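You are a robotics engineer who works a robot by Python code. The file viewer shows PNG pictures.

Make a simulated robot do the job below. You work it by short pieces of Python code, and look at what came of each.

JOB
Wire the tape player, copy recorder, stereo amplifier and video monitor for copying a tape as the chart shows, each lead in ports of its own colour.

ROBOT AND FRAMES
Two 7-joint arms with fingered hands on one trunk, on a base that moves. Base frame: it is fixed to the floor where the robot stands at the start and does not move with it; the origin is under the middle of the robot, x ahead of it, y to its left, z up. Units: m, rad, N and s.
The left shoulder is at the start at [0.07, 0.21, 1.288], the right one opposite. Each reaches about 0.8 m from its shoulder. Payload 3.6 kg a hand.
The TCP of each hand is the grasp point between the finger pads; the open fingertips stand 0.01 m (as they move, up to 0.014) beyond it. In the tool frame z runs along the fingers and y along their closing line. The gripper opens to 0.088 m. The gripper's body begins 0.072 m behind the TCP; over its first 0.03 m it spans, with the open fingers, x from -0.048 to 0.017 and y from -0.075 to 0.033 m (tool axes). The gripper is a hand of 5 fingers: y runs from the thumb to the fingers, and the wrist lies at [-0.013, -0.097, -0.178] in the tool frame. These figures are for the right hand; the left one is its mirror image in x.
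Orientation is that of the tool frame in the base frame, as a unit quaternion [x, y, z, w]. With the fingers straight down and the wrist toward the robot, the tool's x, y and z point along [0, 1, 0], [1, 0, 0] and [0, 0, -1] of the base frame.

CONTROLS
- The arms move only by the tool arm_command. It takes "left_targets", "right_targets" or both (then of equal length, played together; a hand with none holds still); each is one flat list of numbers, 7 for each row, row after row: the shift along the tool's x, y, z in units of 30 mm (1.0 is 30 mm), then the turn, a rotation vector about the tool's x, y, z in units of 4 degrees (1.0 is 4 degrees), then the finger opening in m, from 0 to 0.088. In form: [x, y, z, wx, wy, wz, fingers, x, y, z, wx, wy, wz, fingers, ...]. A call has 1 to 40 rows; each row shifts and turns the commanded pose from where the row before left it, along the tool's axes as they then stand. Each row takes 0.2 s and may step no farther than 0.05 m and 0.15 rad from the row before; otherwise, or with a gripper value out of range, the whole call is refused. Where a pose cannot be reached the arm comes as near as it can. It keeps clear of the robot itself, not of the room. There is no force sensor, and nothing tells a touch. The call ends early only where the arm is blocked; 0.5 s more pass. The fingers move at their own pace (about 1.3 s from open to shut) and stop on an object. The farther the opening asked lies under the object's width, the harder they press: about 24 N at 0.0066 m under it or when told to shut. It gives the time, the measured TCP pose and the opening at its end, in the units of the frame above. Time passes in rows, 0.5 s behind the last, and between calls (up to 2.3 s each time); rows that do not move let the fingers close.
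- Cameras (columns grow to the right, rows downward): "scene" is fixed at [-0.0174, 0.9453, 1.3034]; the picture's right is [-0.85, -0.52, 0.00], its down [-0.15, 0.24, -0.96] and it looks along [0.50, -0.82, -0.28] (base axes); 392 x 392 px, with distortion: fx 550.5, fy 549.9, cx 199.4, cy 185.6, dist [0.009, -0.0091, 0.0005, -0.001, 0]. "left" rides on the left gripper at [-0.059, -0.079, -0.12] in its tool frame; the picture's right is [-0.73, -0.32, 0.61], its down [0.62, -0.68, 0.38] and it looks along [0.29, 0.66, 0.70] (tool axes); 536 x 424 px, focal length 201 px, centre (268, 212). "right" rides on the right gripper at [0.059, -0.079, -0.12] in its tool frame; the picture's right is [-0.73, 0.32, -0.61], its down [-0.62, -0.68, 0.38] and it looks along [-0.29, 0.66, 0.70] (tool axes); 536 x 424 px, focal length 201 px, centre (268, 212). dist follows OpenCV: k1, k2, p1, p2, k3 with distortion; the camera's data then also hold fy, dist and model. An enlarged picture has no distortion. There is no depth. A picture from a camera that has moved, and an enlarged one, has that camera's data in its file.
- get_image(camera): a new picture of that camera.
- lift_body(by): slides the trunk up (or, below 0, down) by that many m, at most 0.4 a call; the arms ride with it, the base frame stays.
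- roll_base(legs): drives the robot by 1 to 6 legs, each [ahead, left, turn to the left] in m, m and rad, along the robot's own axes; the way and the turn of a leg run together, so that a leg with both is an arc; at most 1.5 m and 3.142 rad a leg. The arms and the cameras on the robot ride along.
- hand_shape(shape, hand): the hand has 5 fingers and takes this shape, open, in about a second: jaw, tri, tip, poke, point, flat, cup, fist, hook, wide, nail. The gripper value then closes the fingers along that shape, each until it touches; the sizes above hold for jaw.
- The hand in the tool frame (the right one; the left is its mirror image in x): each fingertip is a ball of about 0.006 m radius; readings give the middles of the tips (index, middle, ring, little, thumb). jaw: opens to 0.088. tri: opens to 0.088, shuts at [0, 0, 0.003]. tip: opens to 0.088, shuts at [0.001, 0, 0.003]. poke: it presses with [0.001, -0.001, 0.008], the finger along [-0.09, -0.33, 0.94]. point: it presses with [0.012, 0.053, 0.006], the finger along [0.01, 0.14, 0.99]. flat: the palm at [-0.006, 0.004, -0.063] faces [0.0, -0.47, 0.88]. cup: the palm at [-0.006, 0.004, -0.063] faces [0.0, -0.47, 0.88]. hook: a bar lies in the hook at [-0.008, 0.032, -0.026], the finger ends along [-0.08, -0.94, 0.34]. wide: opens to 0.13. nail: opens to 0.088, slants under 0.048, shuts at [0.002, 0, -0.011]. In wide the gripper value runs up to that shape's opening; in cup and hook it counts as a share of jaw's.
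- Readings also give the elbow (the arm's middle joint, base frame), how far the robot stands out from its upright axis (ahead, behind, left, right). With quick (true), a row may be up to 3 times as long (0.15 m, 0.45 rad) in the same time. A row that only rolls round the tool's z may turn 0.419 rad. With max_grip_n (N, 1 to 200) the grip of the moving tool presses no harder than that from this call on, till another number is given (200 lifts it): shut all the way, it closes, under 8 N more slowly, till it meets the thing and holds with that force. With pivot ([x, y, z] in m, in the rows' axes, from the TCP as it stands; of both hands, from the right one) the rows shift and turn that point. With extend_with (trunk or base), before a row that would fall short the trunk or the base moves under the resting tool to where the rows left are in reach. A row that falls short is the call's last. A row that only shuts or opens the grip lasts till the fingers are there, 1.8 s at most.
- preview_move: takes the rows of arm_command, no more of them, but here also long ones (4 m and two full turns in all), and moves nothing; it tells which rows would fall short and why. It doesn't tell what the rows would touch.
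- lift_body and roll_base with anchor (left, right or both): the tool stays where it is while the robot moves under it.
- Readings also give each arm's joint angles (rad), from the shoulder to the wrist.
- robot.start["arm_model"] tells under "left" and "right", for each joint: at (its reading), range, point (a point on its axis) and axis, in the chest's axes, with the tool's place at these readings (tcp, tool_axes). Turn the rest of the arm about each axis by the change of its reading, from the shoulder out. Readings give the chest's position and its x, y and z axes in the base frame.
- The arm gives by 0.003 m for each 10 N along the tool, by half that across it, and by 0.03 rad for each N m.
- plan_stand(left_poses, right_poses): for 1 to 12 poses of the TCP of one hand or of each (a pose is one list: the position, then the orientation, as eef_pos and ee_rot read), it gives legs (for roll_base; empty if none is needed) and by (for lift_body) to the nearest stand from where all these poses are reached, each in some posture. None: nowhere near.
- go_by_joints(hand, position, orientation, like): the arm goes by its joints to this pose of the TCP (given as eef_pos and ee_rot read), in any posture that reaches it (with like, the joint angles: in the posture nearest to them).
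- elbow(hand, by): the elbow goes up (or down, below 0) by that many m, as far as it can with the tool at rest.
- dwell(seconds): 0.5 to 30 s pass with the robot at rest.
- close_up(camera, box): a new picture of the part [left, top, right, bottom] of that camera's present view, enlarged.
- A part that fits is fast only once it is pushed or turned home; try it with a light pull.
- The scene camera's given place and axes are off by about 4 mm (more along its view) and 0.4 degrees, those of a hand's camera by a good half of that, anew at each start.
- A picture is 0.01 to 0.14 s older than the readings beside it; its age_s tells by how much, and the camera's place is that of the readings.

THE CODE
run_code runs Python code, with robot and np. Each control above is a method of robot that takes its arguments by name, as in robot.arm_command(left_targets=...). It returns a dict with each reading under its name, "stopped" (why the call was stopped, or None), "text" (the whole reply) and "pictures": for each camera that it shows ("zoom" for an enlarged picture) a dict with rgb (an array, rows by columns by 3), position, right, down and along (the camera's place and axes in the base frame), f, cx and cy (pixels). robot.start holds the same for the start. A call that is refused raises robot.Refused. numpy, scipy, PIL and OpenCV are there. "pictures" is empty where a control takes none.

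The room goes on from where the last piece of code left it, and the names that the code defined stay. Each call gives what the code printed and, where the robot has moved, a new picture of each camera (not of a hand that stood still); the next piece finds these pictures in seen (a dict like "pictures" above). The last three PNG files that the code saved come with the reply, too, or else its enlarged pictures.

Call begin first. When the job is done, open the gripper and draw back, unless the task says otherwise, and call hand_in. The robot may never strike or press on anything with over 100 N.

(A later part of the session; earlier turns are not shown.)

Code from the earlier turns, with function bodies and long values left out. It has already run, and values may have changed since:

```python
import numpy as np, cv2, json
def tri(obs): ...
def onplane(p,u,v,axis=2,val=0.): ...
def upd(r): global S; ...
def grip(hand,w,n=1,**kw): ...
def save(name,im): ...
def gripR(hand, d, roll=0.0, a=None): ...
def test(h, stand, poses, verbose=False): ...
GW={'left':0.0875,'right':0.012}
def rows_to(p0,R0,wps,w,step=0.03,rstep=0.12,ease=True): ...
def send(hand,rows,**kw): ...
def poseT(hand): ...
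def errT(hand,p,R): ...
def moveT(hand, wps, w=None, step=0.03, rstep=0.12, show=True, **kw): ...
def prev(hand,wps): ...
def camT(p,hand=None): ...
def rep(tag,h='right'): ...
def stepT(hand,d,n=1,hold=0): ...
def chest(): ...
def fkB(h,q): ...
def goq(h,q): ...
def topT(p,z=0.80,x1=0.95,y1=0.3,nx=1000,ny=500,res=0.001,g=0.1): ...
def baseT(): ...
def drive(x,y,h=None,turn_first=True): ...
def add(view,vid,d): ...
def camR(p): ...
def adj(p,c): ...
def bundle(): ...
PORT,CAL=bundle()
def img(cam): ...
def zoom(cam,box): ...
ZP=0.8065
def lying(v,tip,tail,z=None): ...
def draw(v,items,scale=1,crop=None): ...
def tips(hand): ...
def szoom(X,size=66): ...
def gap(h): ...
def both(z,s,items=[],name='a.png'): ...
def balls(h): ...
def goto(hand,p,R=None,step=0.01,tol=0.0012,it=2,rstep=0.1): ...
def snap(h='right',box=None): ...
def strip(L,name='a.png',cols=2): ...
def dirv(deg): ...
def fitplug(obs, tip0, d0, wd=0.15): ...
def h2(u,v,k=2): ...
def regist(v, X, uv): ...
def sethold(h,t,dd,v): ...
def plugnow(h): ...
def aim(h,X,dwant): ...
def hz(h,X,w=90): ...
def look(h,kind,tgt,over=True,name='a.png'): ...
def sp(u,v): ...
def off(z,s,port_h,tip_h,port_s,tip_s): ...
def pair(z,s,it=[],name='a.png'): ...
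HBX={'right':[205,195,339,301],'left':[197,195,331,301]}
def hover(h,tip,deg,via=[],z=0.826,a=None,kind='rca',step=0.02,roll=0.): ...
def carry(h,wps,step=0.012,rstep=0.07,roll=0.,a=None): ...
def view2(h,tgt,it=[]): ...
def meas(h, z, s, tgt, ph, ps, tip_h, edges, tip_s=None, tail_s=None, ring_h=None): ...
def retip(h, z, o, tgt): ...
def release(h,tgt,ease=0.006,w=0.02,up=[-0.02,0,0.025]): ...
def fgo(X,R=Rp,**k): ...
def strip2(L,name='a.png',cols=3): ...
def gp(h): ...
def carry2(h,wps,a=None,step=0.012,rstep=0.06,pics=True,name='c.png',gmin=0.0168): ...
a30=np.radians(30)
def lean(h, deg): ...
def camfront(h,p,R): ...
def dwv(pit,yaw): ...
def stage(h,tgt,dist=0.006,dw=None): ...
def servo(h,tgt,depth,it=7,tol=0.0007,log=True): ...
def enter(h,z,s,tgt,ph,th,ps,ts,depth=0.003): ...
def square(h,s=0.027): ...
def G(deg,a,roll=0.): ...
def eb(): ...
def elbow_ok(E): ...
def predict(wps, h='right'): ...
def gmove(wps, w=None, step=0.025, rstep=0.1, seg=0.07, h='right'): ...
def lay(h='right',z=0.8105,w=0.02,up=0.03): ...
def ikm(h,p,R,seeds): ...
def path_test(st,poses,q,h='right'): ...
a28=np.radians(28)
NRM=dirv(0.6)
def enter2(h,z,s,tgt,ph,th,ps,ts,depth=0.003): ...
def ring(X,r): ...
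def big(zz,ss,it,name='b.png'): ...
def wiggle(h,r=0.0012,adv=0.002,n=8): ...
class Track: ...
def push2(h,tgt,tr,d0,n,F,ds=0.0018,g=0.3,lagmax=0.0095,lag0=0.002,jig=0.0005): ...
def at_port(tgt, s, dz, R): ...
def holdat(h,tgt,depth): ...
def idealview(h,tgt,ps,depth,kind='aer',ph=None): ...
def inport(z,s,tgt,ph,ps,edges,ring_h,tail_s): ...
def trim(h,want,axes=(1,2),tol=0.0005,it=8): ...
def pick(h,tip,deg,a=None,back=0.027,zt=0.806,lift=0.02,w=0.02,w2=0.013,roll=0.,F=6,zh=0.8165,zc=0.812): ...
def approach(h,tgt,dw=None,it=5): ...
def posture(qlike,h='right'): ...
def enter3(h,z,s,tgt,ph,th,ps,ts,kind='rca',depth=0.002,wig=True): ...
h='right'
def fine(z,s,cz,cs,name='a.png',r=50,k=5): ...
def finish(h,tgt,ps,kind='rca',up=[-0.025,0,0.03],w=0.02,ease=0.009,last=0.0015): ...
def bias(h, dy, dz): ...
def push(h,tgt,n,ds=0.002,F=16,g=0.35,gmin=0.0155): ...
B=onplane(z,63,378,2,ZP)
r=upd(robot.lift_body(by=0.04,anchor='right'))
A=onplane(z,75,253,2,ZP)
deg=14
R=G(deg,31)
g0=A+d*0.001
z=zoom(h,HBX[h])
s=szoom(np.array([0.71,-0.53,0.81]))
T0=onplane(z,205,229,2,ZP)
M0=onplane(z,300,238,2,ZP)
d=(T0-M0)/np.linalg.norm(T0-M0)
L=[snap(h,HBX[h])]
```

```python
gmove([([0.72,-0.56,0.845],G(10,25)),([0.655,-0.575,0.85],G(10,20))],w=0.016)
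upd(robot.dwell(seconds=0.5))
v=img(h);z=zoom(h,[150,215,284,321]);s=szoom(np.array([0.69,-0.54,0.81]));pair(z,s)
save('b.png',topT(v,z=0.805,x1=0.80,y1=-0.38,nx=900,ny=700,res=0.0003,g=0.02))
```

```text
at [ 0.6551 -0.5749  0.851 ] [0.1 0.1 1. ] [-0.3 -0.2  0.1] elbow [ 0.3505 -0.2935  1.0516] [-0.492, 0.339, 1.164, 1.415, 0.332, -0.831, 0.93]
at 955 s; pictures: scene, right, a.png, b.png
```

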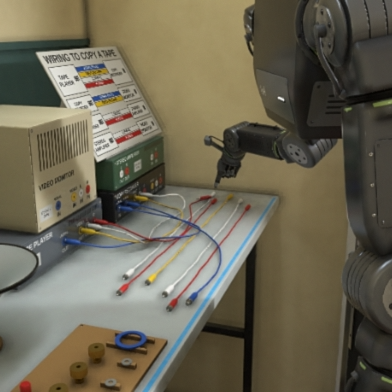

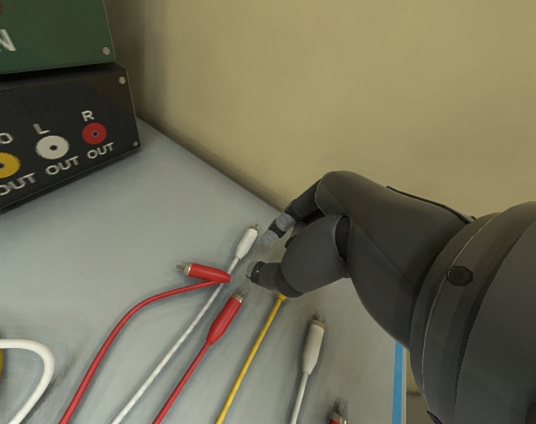

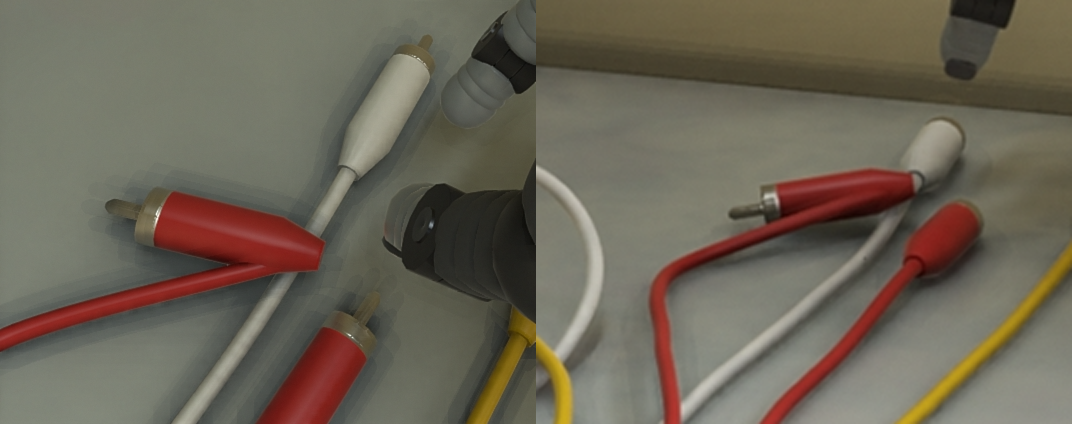

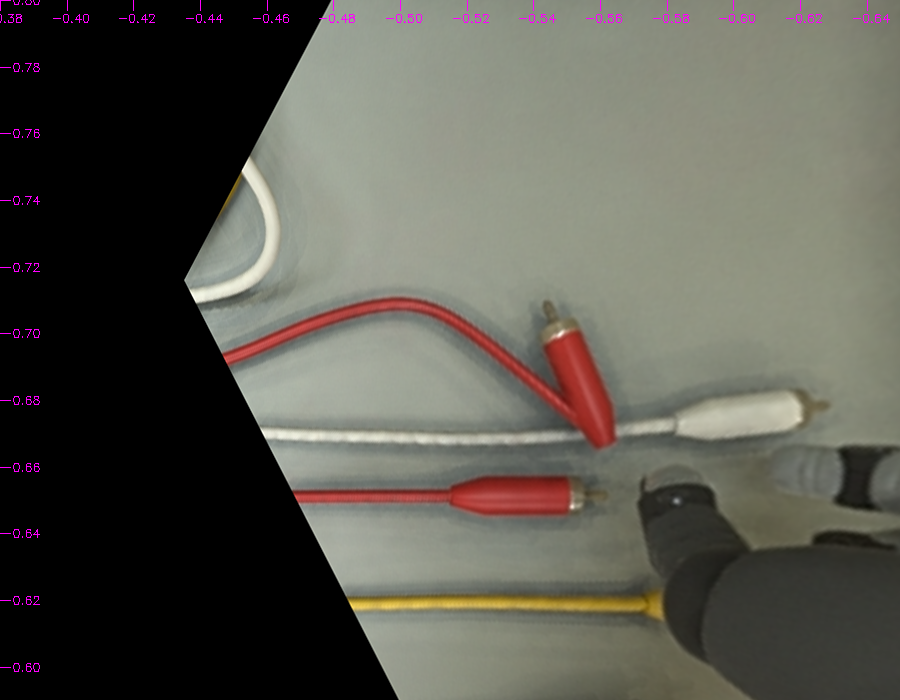

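```python
A,e1=tri([(z,105,206),(s,*sp(728,213))]);B,e2=tri([(z,323,254),(s,*sp(914,183))]);print(A,e1,B,e2,np.linalg.norm(A-B))
deg=np.degrees(np.arctan2(*(A-B)[[1,0]]));print(deg)
def arc(dg,r=0.038,zz=0.8105): return (np.r_[B[:2]+dirv(dg)[:2]*r,zz],G(dg,25))
GW[h]=0.013;grip(h,0.013)
p,R=arc(deg);p=p+np.r_[dirv(deg-90)[:2]*0.001,0]
moveT(h,[(p+[0,0,0.03],R)],step=0.012);goto(h,p+[0,0,0.007],R,step=0.008)
stepT(h,[0,0,0.8105-poseT(h)[0][2]],n=2,hold=1);print(poseT(h)[0],gap(h))
L=[snap(h,HBX[h])]
for dg in(deg-15,deg-30,deg-45):
    moveT(h,[arc(dg)],step=0.004,rstep=0.08);print(gap(h));L.append(snap(h,HBX[h]))
strip2(L,'c.png')
z=zoom(h,HBX[h]);s=szoom(np.array([0.69,-0.54,0.81]));pair(z,s)
```

```text
[ 0.7082 -0.5429  0.8059] [0.0006, 0.0006] [ 0.6647 -0.5594  0.8132] [0.0006, 0.0006] 0.04704994400962903
20.72346079136165
right at [ 0.7011 -0.5468  0.8402] err mm [ 0.5  0.1 -0.3] deg [ 0.1  0.2 -0.2] q [-0.485, 0.389, 1.07, 1.34, 0.532, -0.695, 0.771]
right at [ 0.7004 -0.5469  0.8172] err [-0.3  0.  -0.3] [-0.3 -0.1  0.2] [-0.457, 0.398, 1.04, 1.243, 0.55, -0.611, 0.73]
[ 0.7024 -0.547   0.812 ] gap 24.8 open 13.4 idx [ 0.7 11.7  3.1] th [ -0.6 -13.    1. ]
right at [ 0.7011 -0.5545  0.8096] err mm [-1.4  1.1 -0.9] deg [ 0.2 -0.2 -0. ] q [-0.271, 0.323, 1.159, 1.251, 0.157, -0.709, 0.988]
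gap 25.9 open 12.4 idx [ 0.7 11.7  3.1] th [  0.9 -14.2   3. ]
right at [ 0.7026 -0.5652  0.8102] err mm [ 0.4  0.3 -0.3] deg [-0.1 -0.1  0.1] q [-0.103, 0.298, 1.25, 1.23, -0.188, -0.798, 1.225]
gap 24.6 open 13.7 idx [ 0.7 11.7  3.1] th [  0.1 -12.8   1.5]
right at [ 0.7002 -0.576   0.8118] err mm [ 0.8 -1.   1.3] deg [ 0.1 -0.  -0.1] q [0.04, 0.321, 1.314, 1.161, -0.489, -0.89, 1.477]
gap 25.0 open 13.0 idx [ 0.7 11.7  3.1] th [ -0.2 -13.3   2.2]
at 964 s; pictures: scene, right, c.png, a.png
```

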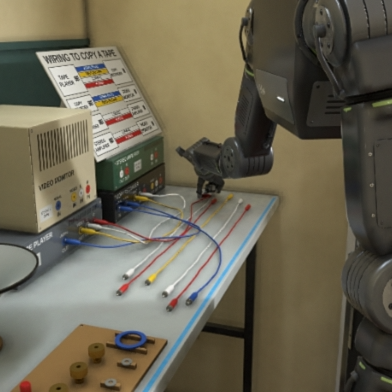

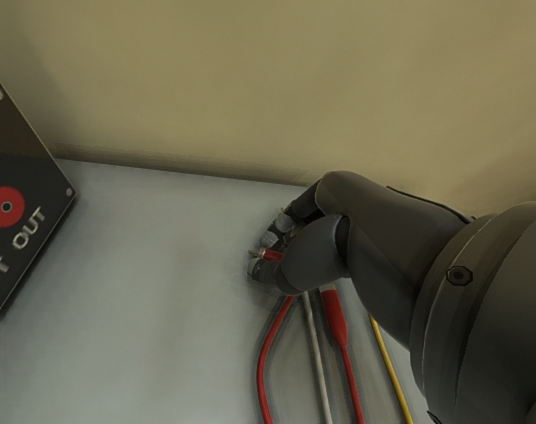

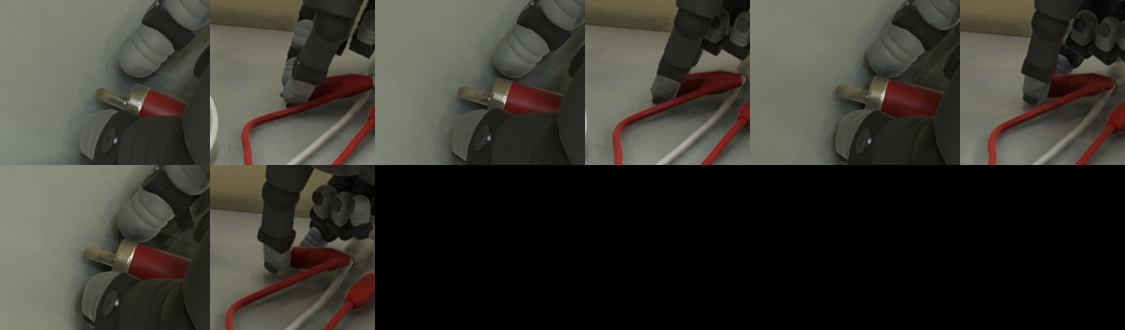

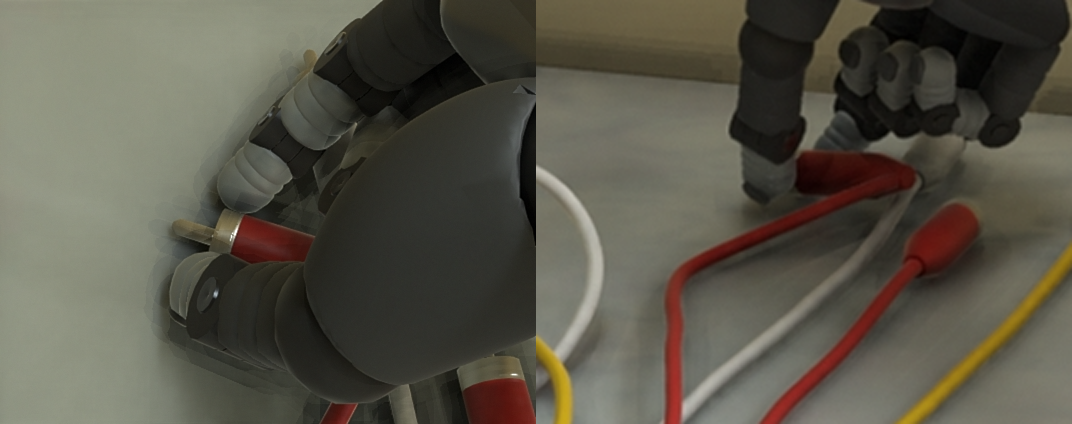

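```python
T0=onplane(z,170,226,2,0.806);M0=onplane(z,300,248,2,0.8095);d=(T0-M0);d[2]=0;d/=np.linalg.norm(d);deg=np.degrees(np.arctan2(d[1],d[0]));print(T0,deg,tips(h))
GW[h]=0.015;grip(h,0.015)
g=T0-d*0.021
moveT(h,[([g[0],g[1],0.8115],G(deg,27))],step=0.004,rstep=0.06)
L=[snap(h,HBX[h])]
stepT(h,[0,0,-0.002],n=1,hold=1)
GW[h]=0;grip(h,0.0,max_grip_n=7);upd(robot.dwell(seconds=0.6));print(poseT(h)[0],gap(h));L.append(snap(h,HBX[h]))
stepT(h,[0.003,0,0.008],n=3,hold=1);print(poseT(h)[0],gap(h));L.append(snap(h,HBX[h]))
strip2(L,'c.png')
z=zoom(h,HBX[h]);s=szoom(np.array([0.69,-0.54,0.81]));pair(z,s)
```

```text
[ 0.709 -0.582  0.806] -12.5157514288807 (array([ 0.6972, -0.5875,  0.8093]), array([ 0.7064, -0.5642,  0.8098]))
right at [ 0.6877 -0.5763  0.8104] err mm [-0.8  1.1 -1.1] deg [ 0.1 -0.1 -0.3] q [-0.113, 0.295, 1.283, 1.22, -0.201, -0.773, 1.281]
[ 0.6883 -0.5769  0.8101] gap 19.8 open 6.2 idx [1.2 8.3 3.7] th [  1.1 -11.5   3.5]
[ 0.69   -0.5778  0.8155] gap 19.8 open 7.7 idx [1.1 8.6 2.7] th [ -0.2 -11.2   2.7]
at 969 s; pictures: scene, right, c.png, a.png
```

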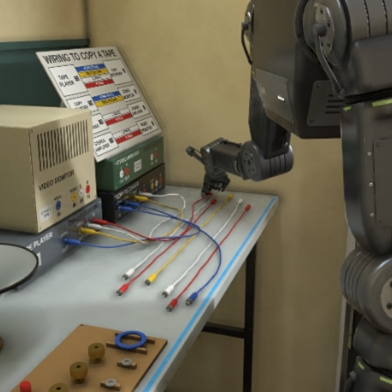

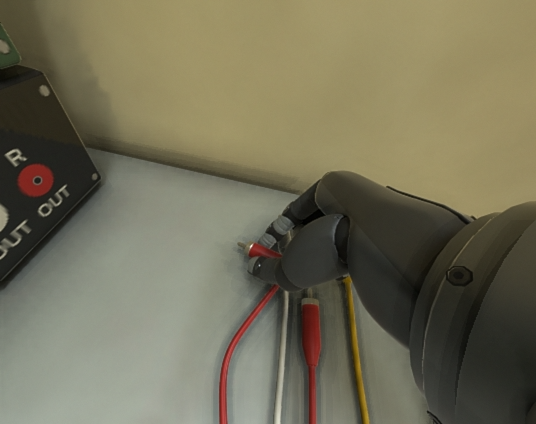

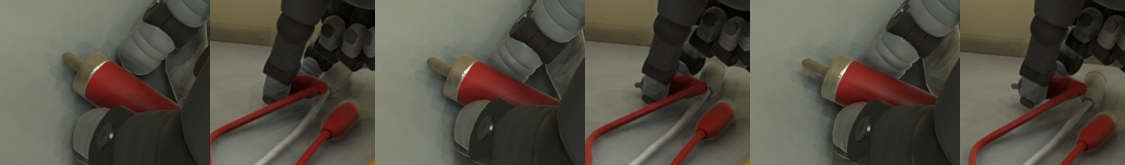

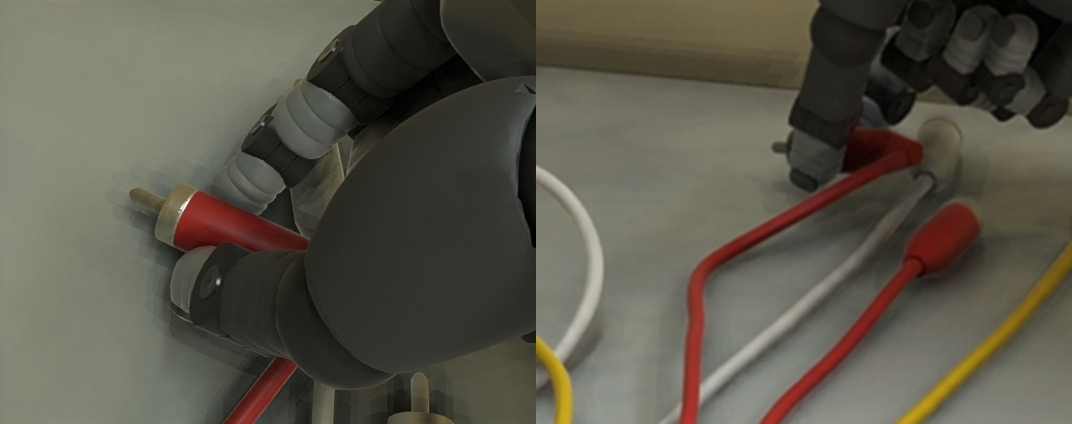

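```python
ok=carry2(h,[([0.715,-0.578,0.826],-12,0,a28),([0.752,-0.565,0.826],-8,0,a28),([0.782,-0.53,0.822],-4,0,a28),([0.79,-0.515,0.816],-3,0,a28)],step=0.008,rstep=0.06)
if ok:
    stepT(h,[0,0,0.8105-poseT(h)[0][2]],n=2,hold=1);GW[h]=0.016;grip(h,0.016);stepT(h,[-0.006,0,0.014],n=3,hold=2)
z=zoom(h,HBX[h]);s=szoom(np.array([0.77,-0.51,0.81]));pair(z,s)
```

```text
[ 0.7168 -0.577   0.8245] -12 gap 19.5 open 7.3  [-0.07, 0.333, 1.26, 1.208, -0.222, -0.796, 1.278]
[ 0.7513 -0.5655  0.8276] -8 gap 19.5 open 7.3  [-0.019, 0.368, 1.211, 1.155, -0.227, -0.77, 1.26]
[ 0.7826 -0.5294  0.8222] -4 gap 19.5 open 7.3  [0.028, 0.339, 1.148, 1.171, -0.246, -0.771, 1.241]
[ 0.7885 -0.5152  0.816 ] -3 gap 19.5 open 7.3  [0.049, 0.318, 1.133, 1.171, -0.281, -0.761, 1.258]
at 978 s; pictures: scene, right, c.png, a.png
```

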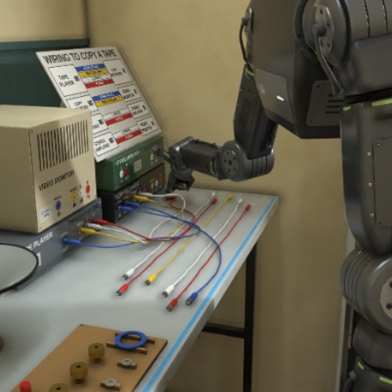

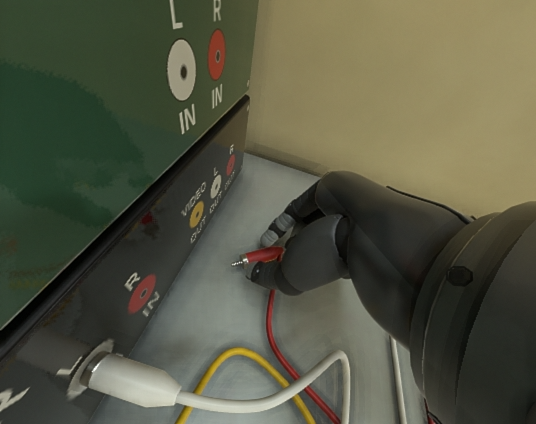

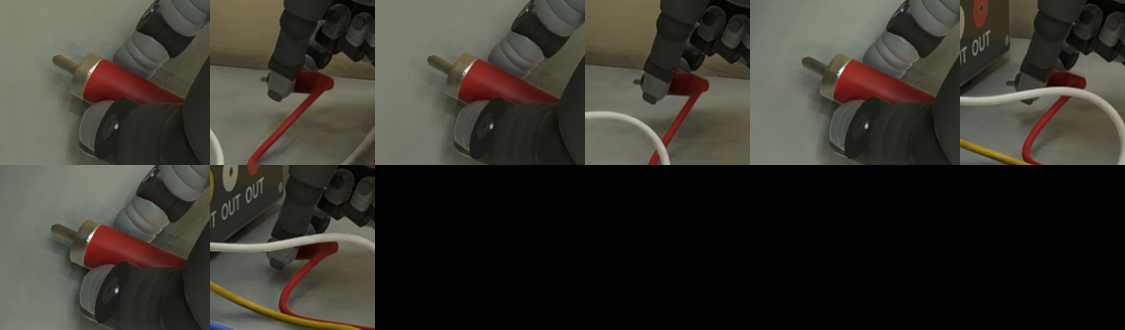

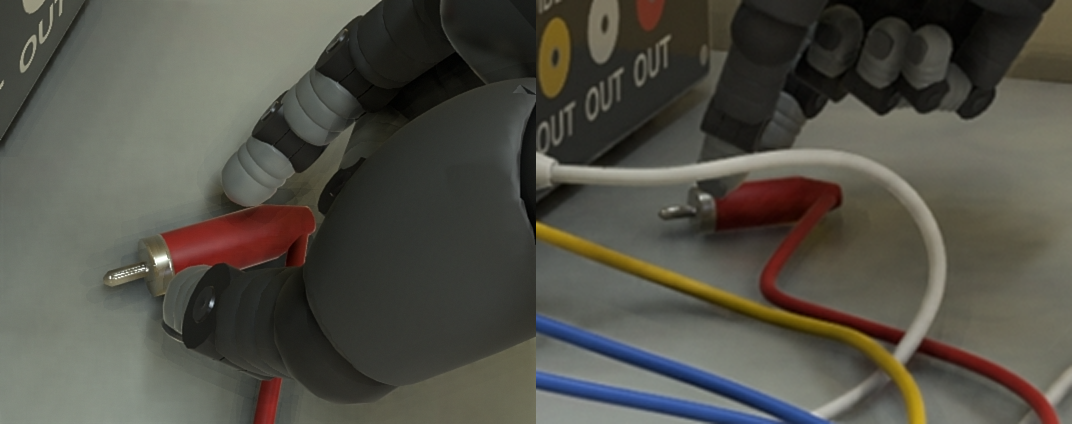

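```python
A,e1=tri([(z,104,281),(s,*sp(659,214))]);B,e2=tri([(z,313,217),(s,*sp(838,194))]);print(A,e1,B,e2,np.linalg.norm(A-B))
a,b,d=lying(z,(104,281),(313,217));deg=np.degrees(np.arctan2(d[1],d[0]))
stepT(h,[0,0,0.006],n=2)
g=a-d*0.027
gmove([([g[0],g[1],0.83],G(deg,30))],w=0.017)
z,s=pick(h,(a[0],a[1]),deg,a=a30,back=0.027,zt=0.803,w=0.017,w2=0.015,F=7,lift=0.016)
```

```text
[ 0.8039 -0.5065  0.8065] [0.0001, 0.0001] [ 0.7671 -0.5365  0.8068] [0.0005, 0.0005] 0.0475025142911962
tip [ 0.8041 -0.5064  0.8065] tail [ 0.7666 -0.537   0.8065] len 0.0484 dir deg 39.3
at [ 0.7829 -0.5242  0.8303] [-0.3 -0.7  0.3] [ 0.  -0.   0.2] elbow [ 0.4371 -0.3366  1.078 ] [-0.37, 0.634, 0.88, 0.958, 1.173, -0.562, 0.134]
right at [ 0.7837 -0.5245  0.8166] err [ 0.5 -1.   0.1] [ 0.1  0.  -0.2] [-0.332, 0.634, 0.867, 0.895, 1.201, -0.539, 0.077]
near [ 0.7834 -0.5231  0.8129] gap 26.9 open 12.0 idx [-0.3 13.   4.1] th [ -0.4 -13.9   3.5]
down [ 0.783  -0.5243  0.8097] gap 26.4 open 19.4 idx [ 0.6 12.5  2.4] th [  0.9 -13.9   1.6] balls [0.8079 0.8088]
shut [ 0.7813 -0.5231  0.8075] gap 20.4 open 15.6 idx [0.6 9.1 1.9] th [  3.  -11.2   1.6] balls [0.8062 0.8076]
up [ 0.7824 -0.523   0.8255] gap 21.1 open 13.6 idx [1.  9.3 2.6] th [  0.1 -11.8   3. ]
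at 988 s; pictures: scene, right, b.png
```

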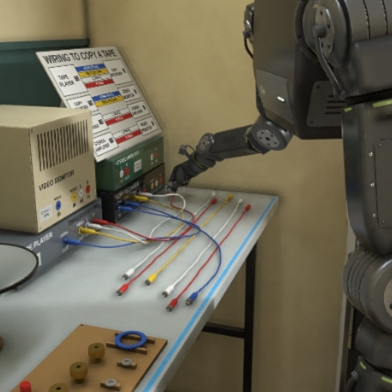

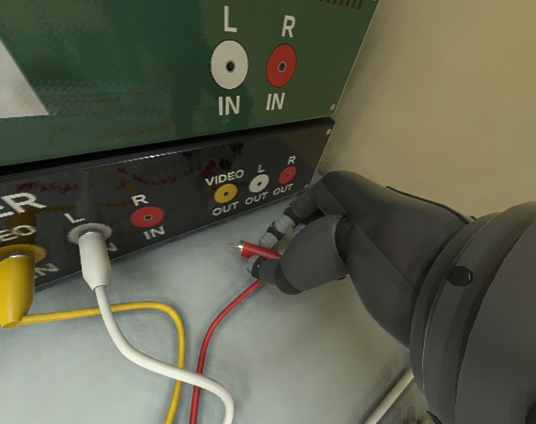

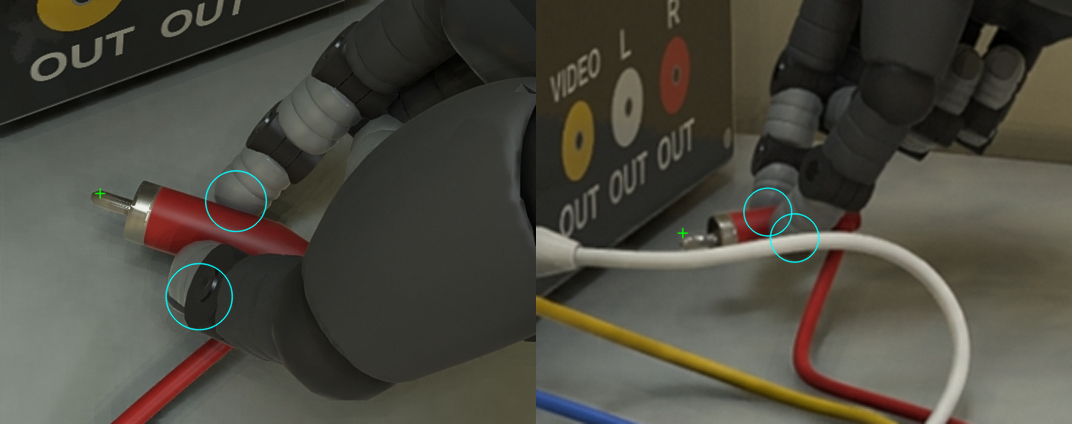

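```python
tgt=np.array(PORT['cr_Rin'])+[0,-0.0016,0];print(tgt)
ok=carry2(h,[([0.79,-0.505,0.842],16,0.05,np.radians(31)),([0.79,-0.463,0.847],-3,0.15,np.radians(33))],step=0.008,rstep=0.06)
upd(robot.dwell(seconds=0.5));eb()
z=hz(h,poseT(h)[0]+[0.025,0,0]);s=szoom(tgt+[-0.02,0,0]);pair(z,s)
```

```text
[ 0.8357 -0.4598  0.8401]
[ 0.7896 -0.5043  0.8406] 16 gap 19.4 open 13.7 [-0.241, 0.428, 0.983, 1.265, 0.339, -0.726, 0.972]
[ 0.7925 -0.4646  0.8486] -3 gap 17.8 open 12.6 [-0.063, 0.244, 1.042, 1.459, -0.077, -0.958, 1.34]
elbow [ 0.4464 -0.2173  1.015 ] [-0.063, 0.244, 1.044, 1.459, -0.077, -0.96, 1.34]
at 992 s; pictures: scene, right, c.png, a.png
```

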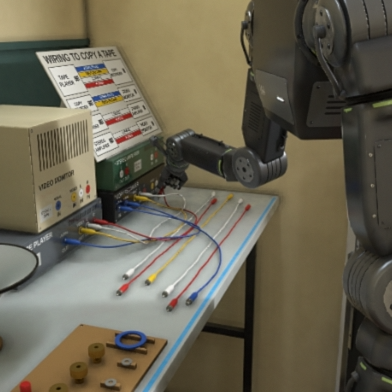

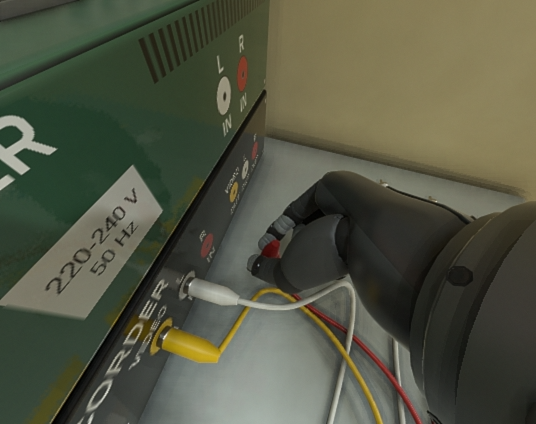

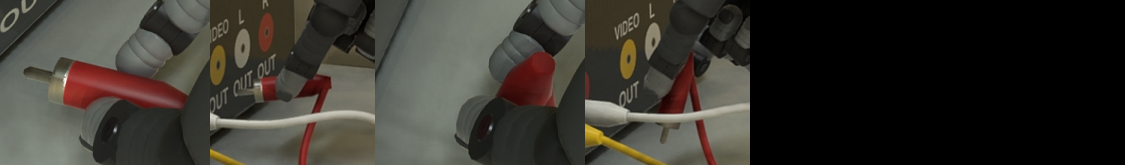

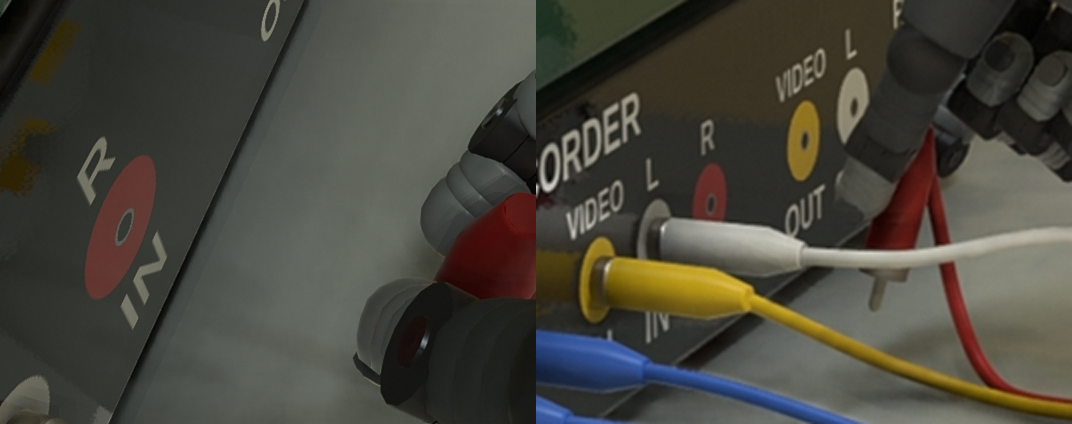

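```python
A=onplane(s,*sp(876,308),1,-0.465);B=onplane(s,*sp(930,135),1,-0.465);C=onplane(s,*sp(995,385),2,0.802);print(A,B,np.linalg.norm(A-B),C,poseT(h)[0],tips(h))
R=G(-3,33,0.05)
L=[]
def sn():
    L.append(snap(h,HBX[h]));print(poseT(h)[0],gap(h)[:18])
dz=A[2]-0.801
p=poseT(h)[0]
moveT(h,[([0.81,-0.485,p[2]-0.004],R),([0.815,-0.488,p[2]-dz],R)],step=0.006,rstep=0.05,show=False);sn()
strip2(L,'c.png')
z=zoom(h,HBX[h]);s=szoom(np.array([0.79,-0.48,0.82]));pair(z,s)
```

```text
[ 0.7945 -0.465   0.8171] [ 0.7794 -0.465   0.8623] 0.047633614729342036 [ 0.7623 -0.4617  0.802 ] [ 0.7924 -0.4647  0.8484] (array([ 0.794 , -0.4727,  0.8463]), array([ 0.7956, -0.4553,  0.8497]))
[ 0.813  -0.4876  0.8318] gap 13.6 open 1.3
at 995 s; pictures: scene, right, c.png, a.png
```

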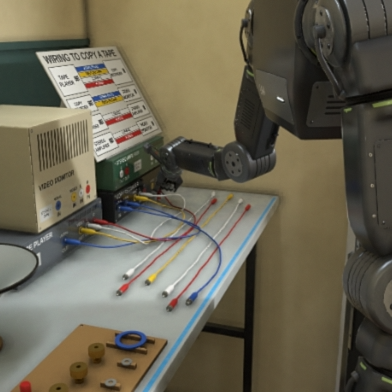

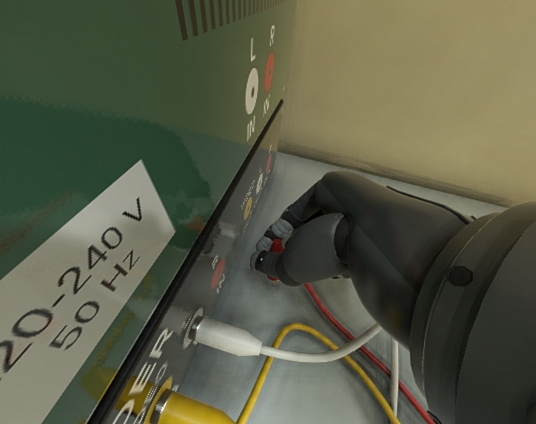

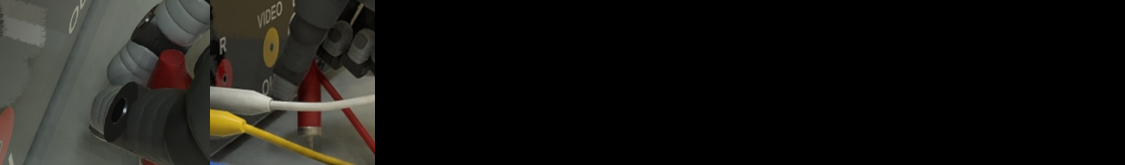

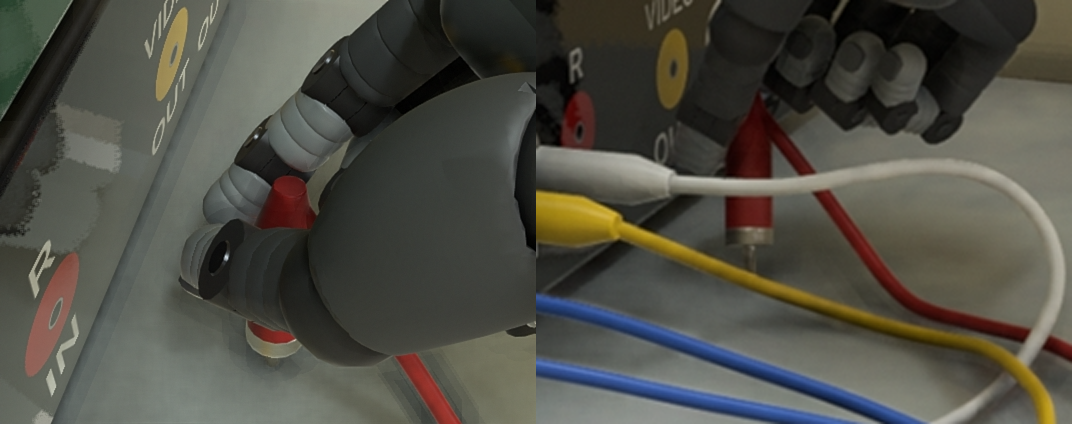

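```python
L=[]
moveT(h,[([0.80,-0.488,0.831],R)],step=0.004,show=False);sn()
moveT(h,[([0.787,-0.488,0.826],R)],step=0.004,show=False);sn()
moveT(h,[([0.778,-0.488,0.820],R)],step=0.004,show=False);sn()
strip2(L,'c.png')
z=zoom(h,HBX[h]);s=szoom(np.array([0.79,-0.48,0.82]));pair(z,s)
```

```text
[ 0.8004 -0.4875  0.8311] gap 8.7 open 0.0 i
[ 0.7863 -0.4875  0.8252] gap 8.3 open 0.0 i
[ 0.7793 -0.4882  0.821 ] gap 7.5 open 0.0 i
at 1000 s; pictures: scene, right, c.png, a.png
```

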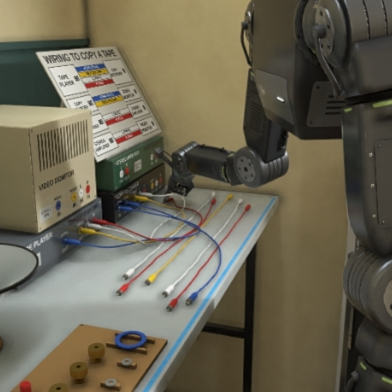

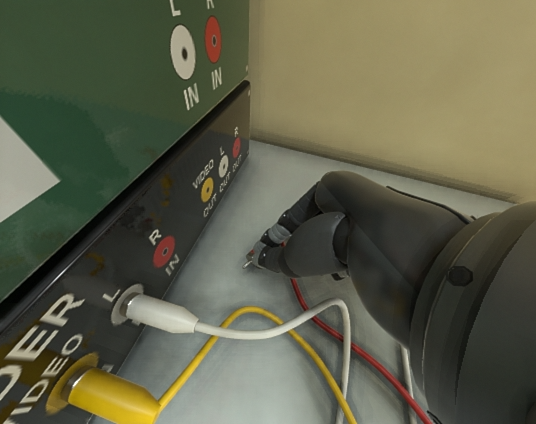

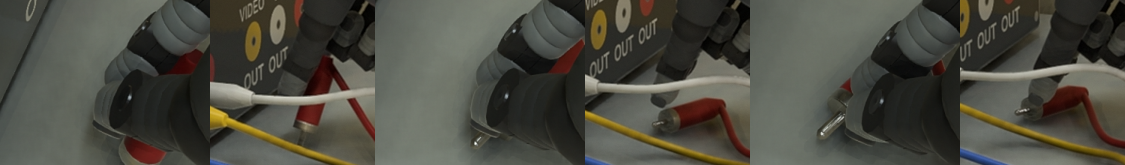

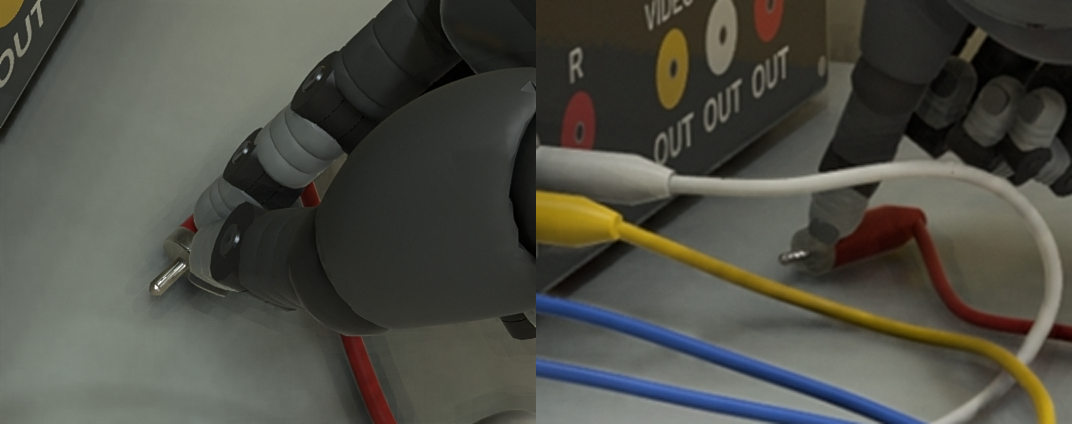

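```python
moveT(h,[([0.775,-0.49,0.85],R)],step=0.01)
gmove([([0.73,-0.53,0.89],G(0,22)),([0.66,-0.53,0.92],G(10,12))],w=0.0)
upd(robot.dwell(seconds=0.5))
v=img(h);save('a.png',topT(v,z=0.803,x1=0.88,y1=-0.15,nx=1060,ny=760,res=0.0005,g=0.05))
sv=zoom('scene',[90,170,250,300]);save('b.png',draw(sv,[],2))
```

```text
right at [ 0.775  -0.4905  0.8513] err mm [-0.  -0.5  1.3] deg [-0.2  0.  -0.3] q [-0.11, 0.246, 1.052, 1.452, -0.134, -0.881, 1.365]
at [ 0.6607 -0.5306  0.9199] [ 0.7 -0.6 -0.1] [ 0.1  0.2 -0.2] elbow [ 0.3525 -0.2894  1.0465] [-0.48, 0.316, 1.162, 1.77, 0.185, -1.258, 0.981]
at 1009 s; pictures: scene, right, a.png, b.png
```

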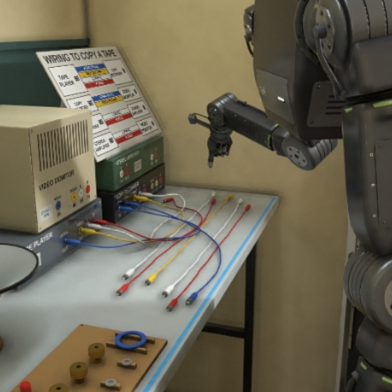

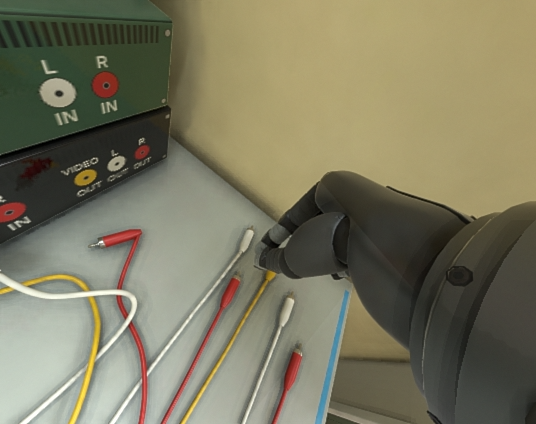

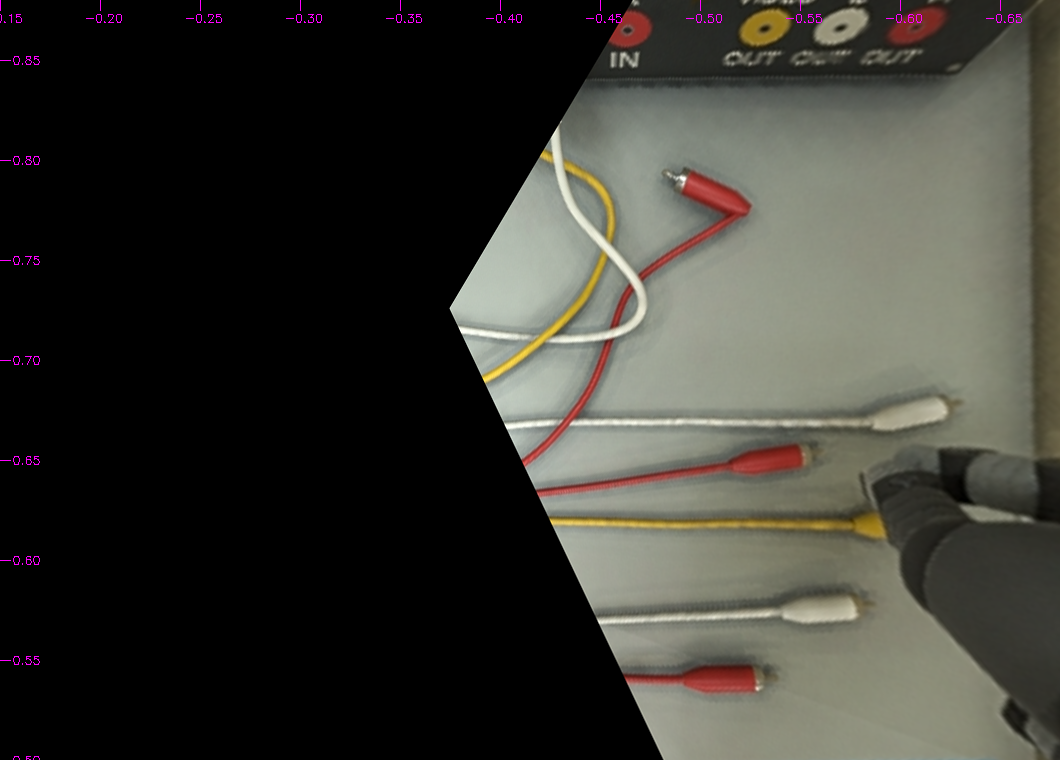

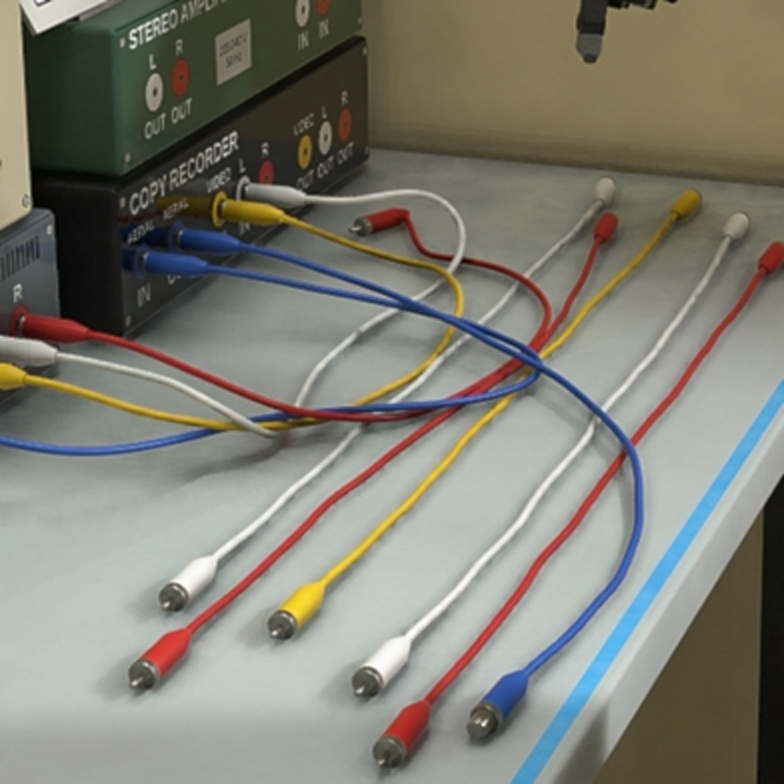

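```python
a,b,d=lying(v,(88,246),(141,233));deg=np.degrees(np.arctan2(d[1],d[0]))
g=a-d*0.027
wps=[([0.74,-0.53,0.88],G(35,22)),([g[0],g[1],0.85],G(deg-8,29)),([g[0],g[1],0.826],G(deg-8,29)),([g[0],g[1],0.806],G(deg-8,29))]
predict(wps);prev(h,wps)
```

```text
tip [ 0.793  -0.4809  0.8065] tail [ 0.7714 -0.5215  0.8065] len 0.046 dir deg 62.0
  pred [ 0.74 -0.53  0.88] q [-0.48  0.5   1.05  1.36  0.71 -0.81  0.51] err 0.000 elbow [ 0.38 -0.33  1.07] 
  pred [ 0.78  -0.505  0.85 ] q [-0.36  0.65  0.95  0.96  1.31 -0.76 -0.19] err 0.000 elbow [ 0.44 -0.34  1.08] 
  pred [ 0.78  -0.505  0.826] q [-0.29  0.66  0.93  0.83  1.36 -0.74 -0.32] err 0.000 elbow [ 0.45 -0.33  1.08] 
  pred [ 0.78  -0.505  0.806] q [-0.21  0.67  0.93  0.69  1.4  -0.72 -0.46] err 0.000 elbow [ 0.47 -0.33  1.08] 
every row is in reach
right fingertips at the last pose, as now bent (base frame): [[0.876, -0.32, 0.803], [0.859, -0.345, 0.841], [0.85, -0.357, 0.839], [0.845, -0.368, 0.839], [0.867, -0.319, 0.802]]
at 1011 s; pictures: scene
```

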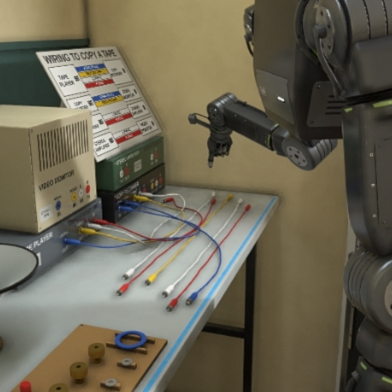

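```python
gmove([([0.74,-0.53,0.88],G(35,22)),([g[0],g[1],0.85],G(deg-4,29)),([g[0],g[1],0.828],G(deg-2,29))],w=0.018)
upd(robot.dwell(seconds=0.5))
z=zoom(h,HBX[h]);s=szoom(g);pair(z,s,[('rca',a,d)]+balls(h))
```

```text
at [ 0.7799 -0.5044  0.829 ] [-0.5  0.4  1. ] [-0. -0. -0.] elbow [ 0.4634 -0.3359  1.0863] [-0.255, 0.689, 0.977, 0.756, 1.403, -0.84, -0.492]
at 1019 s; pictures: scene, right, a.png
```

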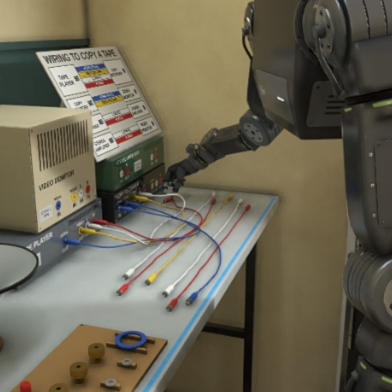

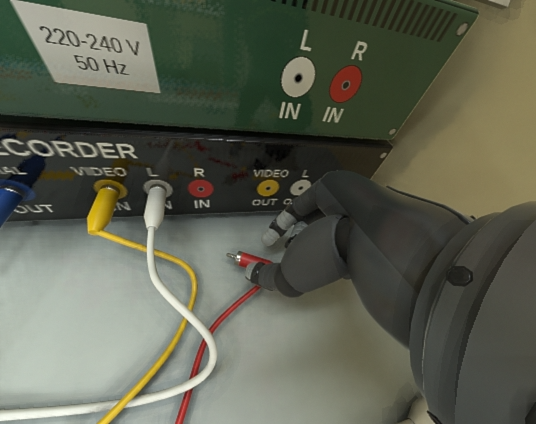

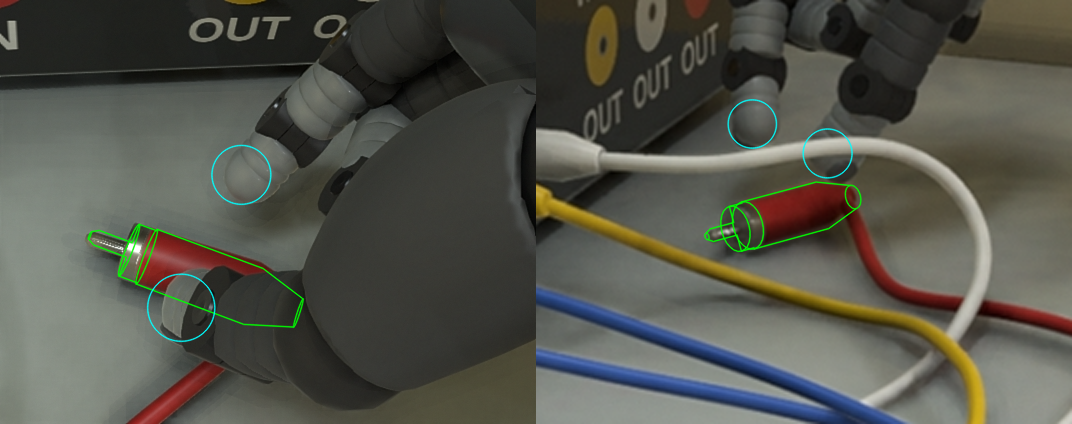

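```python
z,s=pick(h,(0.7932,-0.4806),61,a=a30,back=0.027,zt=0.803,w=0.018,w2=0.015,F=8,lift=0.012)
if gp(h)>0.019:
    ok=carry2(h,[([0.798,-0.50,0.83],40,0.0,a30),([0.80,-0.485,0.84],18,0.05,np.radians(31)),([0.798,-0.464,0.846],-2,0.12,np.radians(33))],step=0.008,rstep=0.06)
    upd(robot.dwell(seconds=0.5));eb()
    z=hz(h,poseT(h)[0]+[0.022,0,0]);s=szoom(tgt+[-0.02,0,0]);pair(z,s)
```

```text
right at [ 0.7806 -0.5055  0.8165] err [ 0.5 -1.2  0. ] [-0.1  0.2 -0.1] [-0.185, 0.724, 0.979, 0.611, 1.44, -0.857, -0.621]
near [ 0.78   -0.5037  0.8122] gap 27.5 open 15.2 idx [-0.5 13.4  2.8] th [ -0.5 -14.1   3.1]
down [ 0.7806 -0.5052  0.81  ] gap 26.8 open 16.6 idx [ 1.2 12.3  3.1] th [  1.3 -14.5   1.6] balls [0.808  0.8092]
shut [ 0.7811 -0.506   0.8096] gap 18.2 open 6.2 idx [0.3 8.3 2.9] th [ 1.7 -9.8  2.4] balls [0.8073 0.8083]
up [ 0.7802 -0.5053  0.8204] gap 19.2 open 6.3 idx [0.6 9.1 4.4] th [ 0.9 -9.9  1.9]
[ 0.7984 -0.4992  0.8304] 40 gap 19.2 open 6.3  [-0.312, 0.578, 0.901, 1.038, 1.011, -0.606, 0.225]
[ 0.8004 -0.4855  0.84  ] 18 gap 19.7 open 6.3  [-0.161, 0.368, 1.025, 1.302, 0.283, -0.756, 0.883]
[ 0.7975 -0.4634  0.8465] -2 gap 18.4 open 6.7  [0.014, 0.211, 1.107, 1.442, -0.122, -0.923, 1.236]
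elbow [ 0.4617 -0.1991  1.0126] [0.016, 0.213, 1.107, 1.44, -0.122, -0.922, 1.236]
at 1033 s; pictures: scene, right, b.png, c.png, a.png
```

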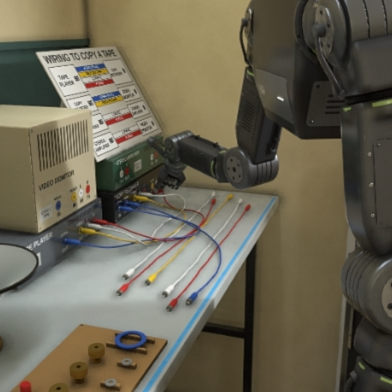

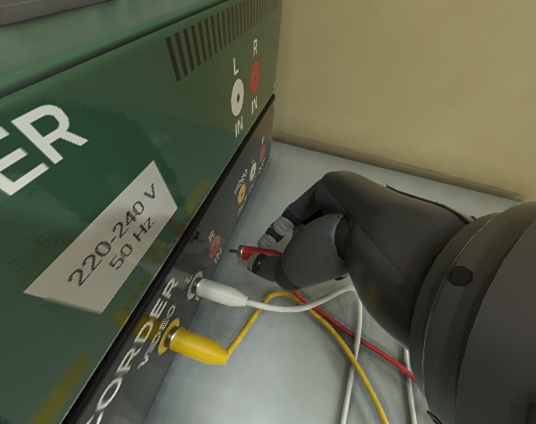

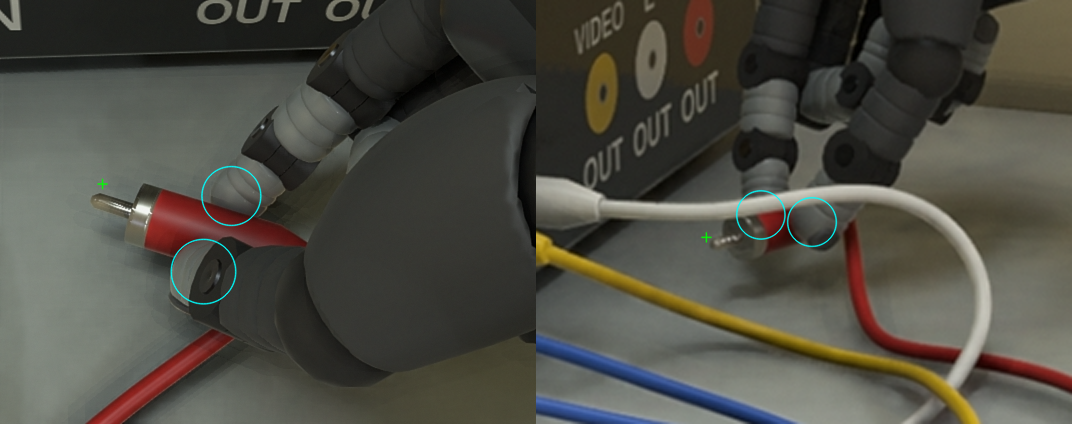

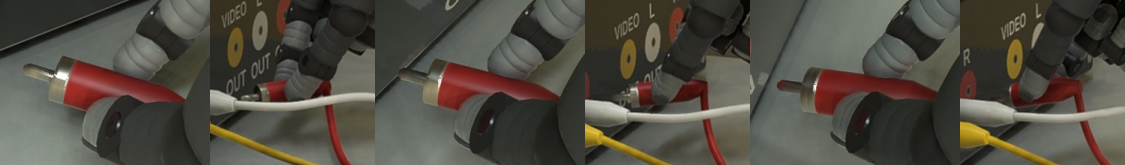

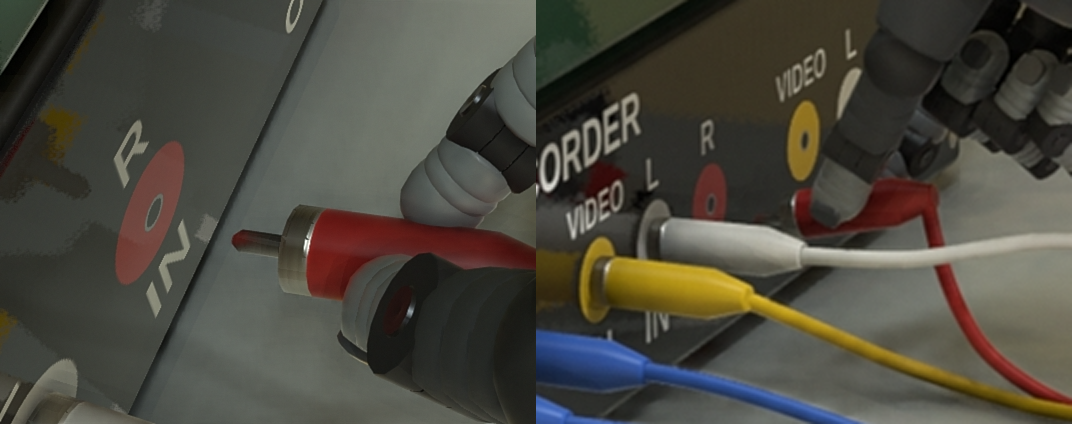

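```python
zz,ss,t,dd=meas(h,z,s,tgt,(154,211),(710,204),(231,239),[(345,211),(395,217),(320,298)],None,(935,197),(306,251))
print(tri([(z,154,211),(s,*sp(710,204))]))
pair(zz,ss,[('rca',t,dd)]+balls(h),name='b.png')
p1,R1=aim(h,tgt,NRM);print(np.degrees(np.arcsin(R1[0,2])),p1)
```

```text
tip [ 0.826  -0.4608  0.836 ] yaw 6.3 pitch -11.7 maxres 3.5
offset [9.7 0.9 4.1] axis-mid [-0.6 -0.2 -3.1]
(array([ 0.8359, -0.4611,  0.8405]), [0.0002, 0.0002])
45.421060894298776 [ 0.8057 -0.4598  0.8446]
at 1033 s; pictures: b.png
```

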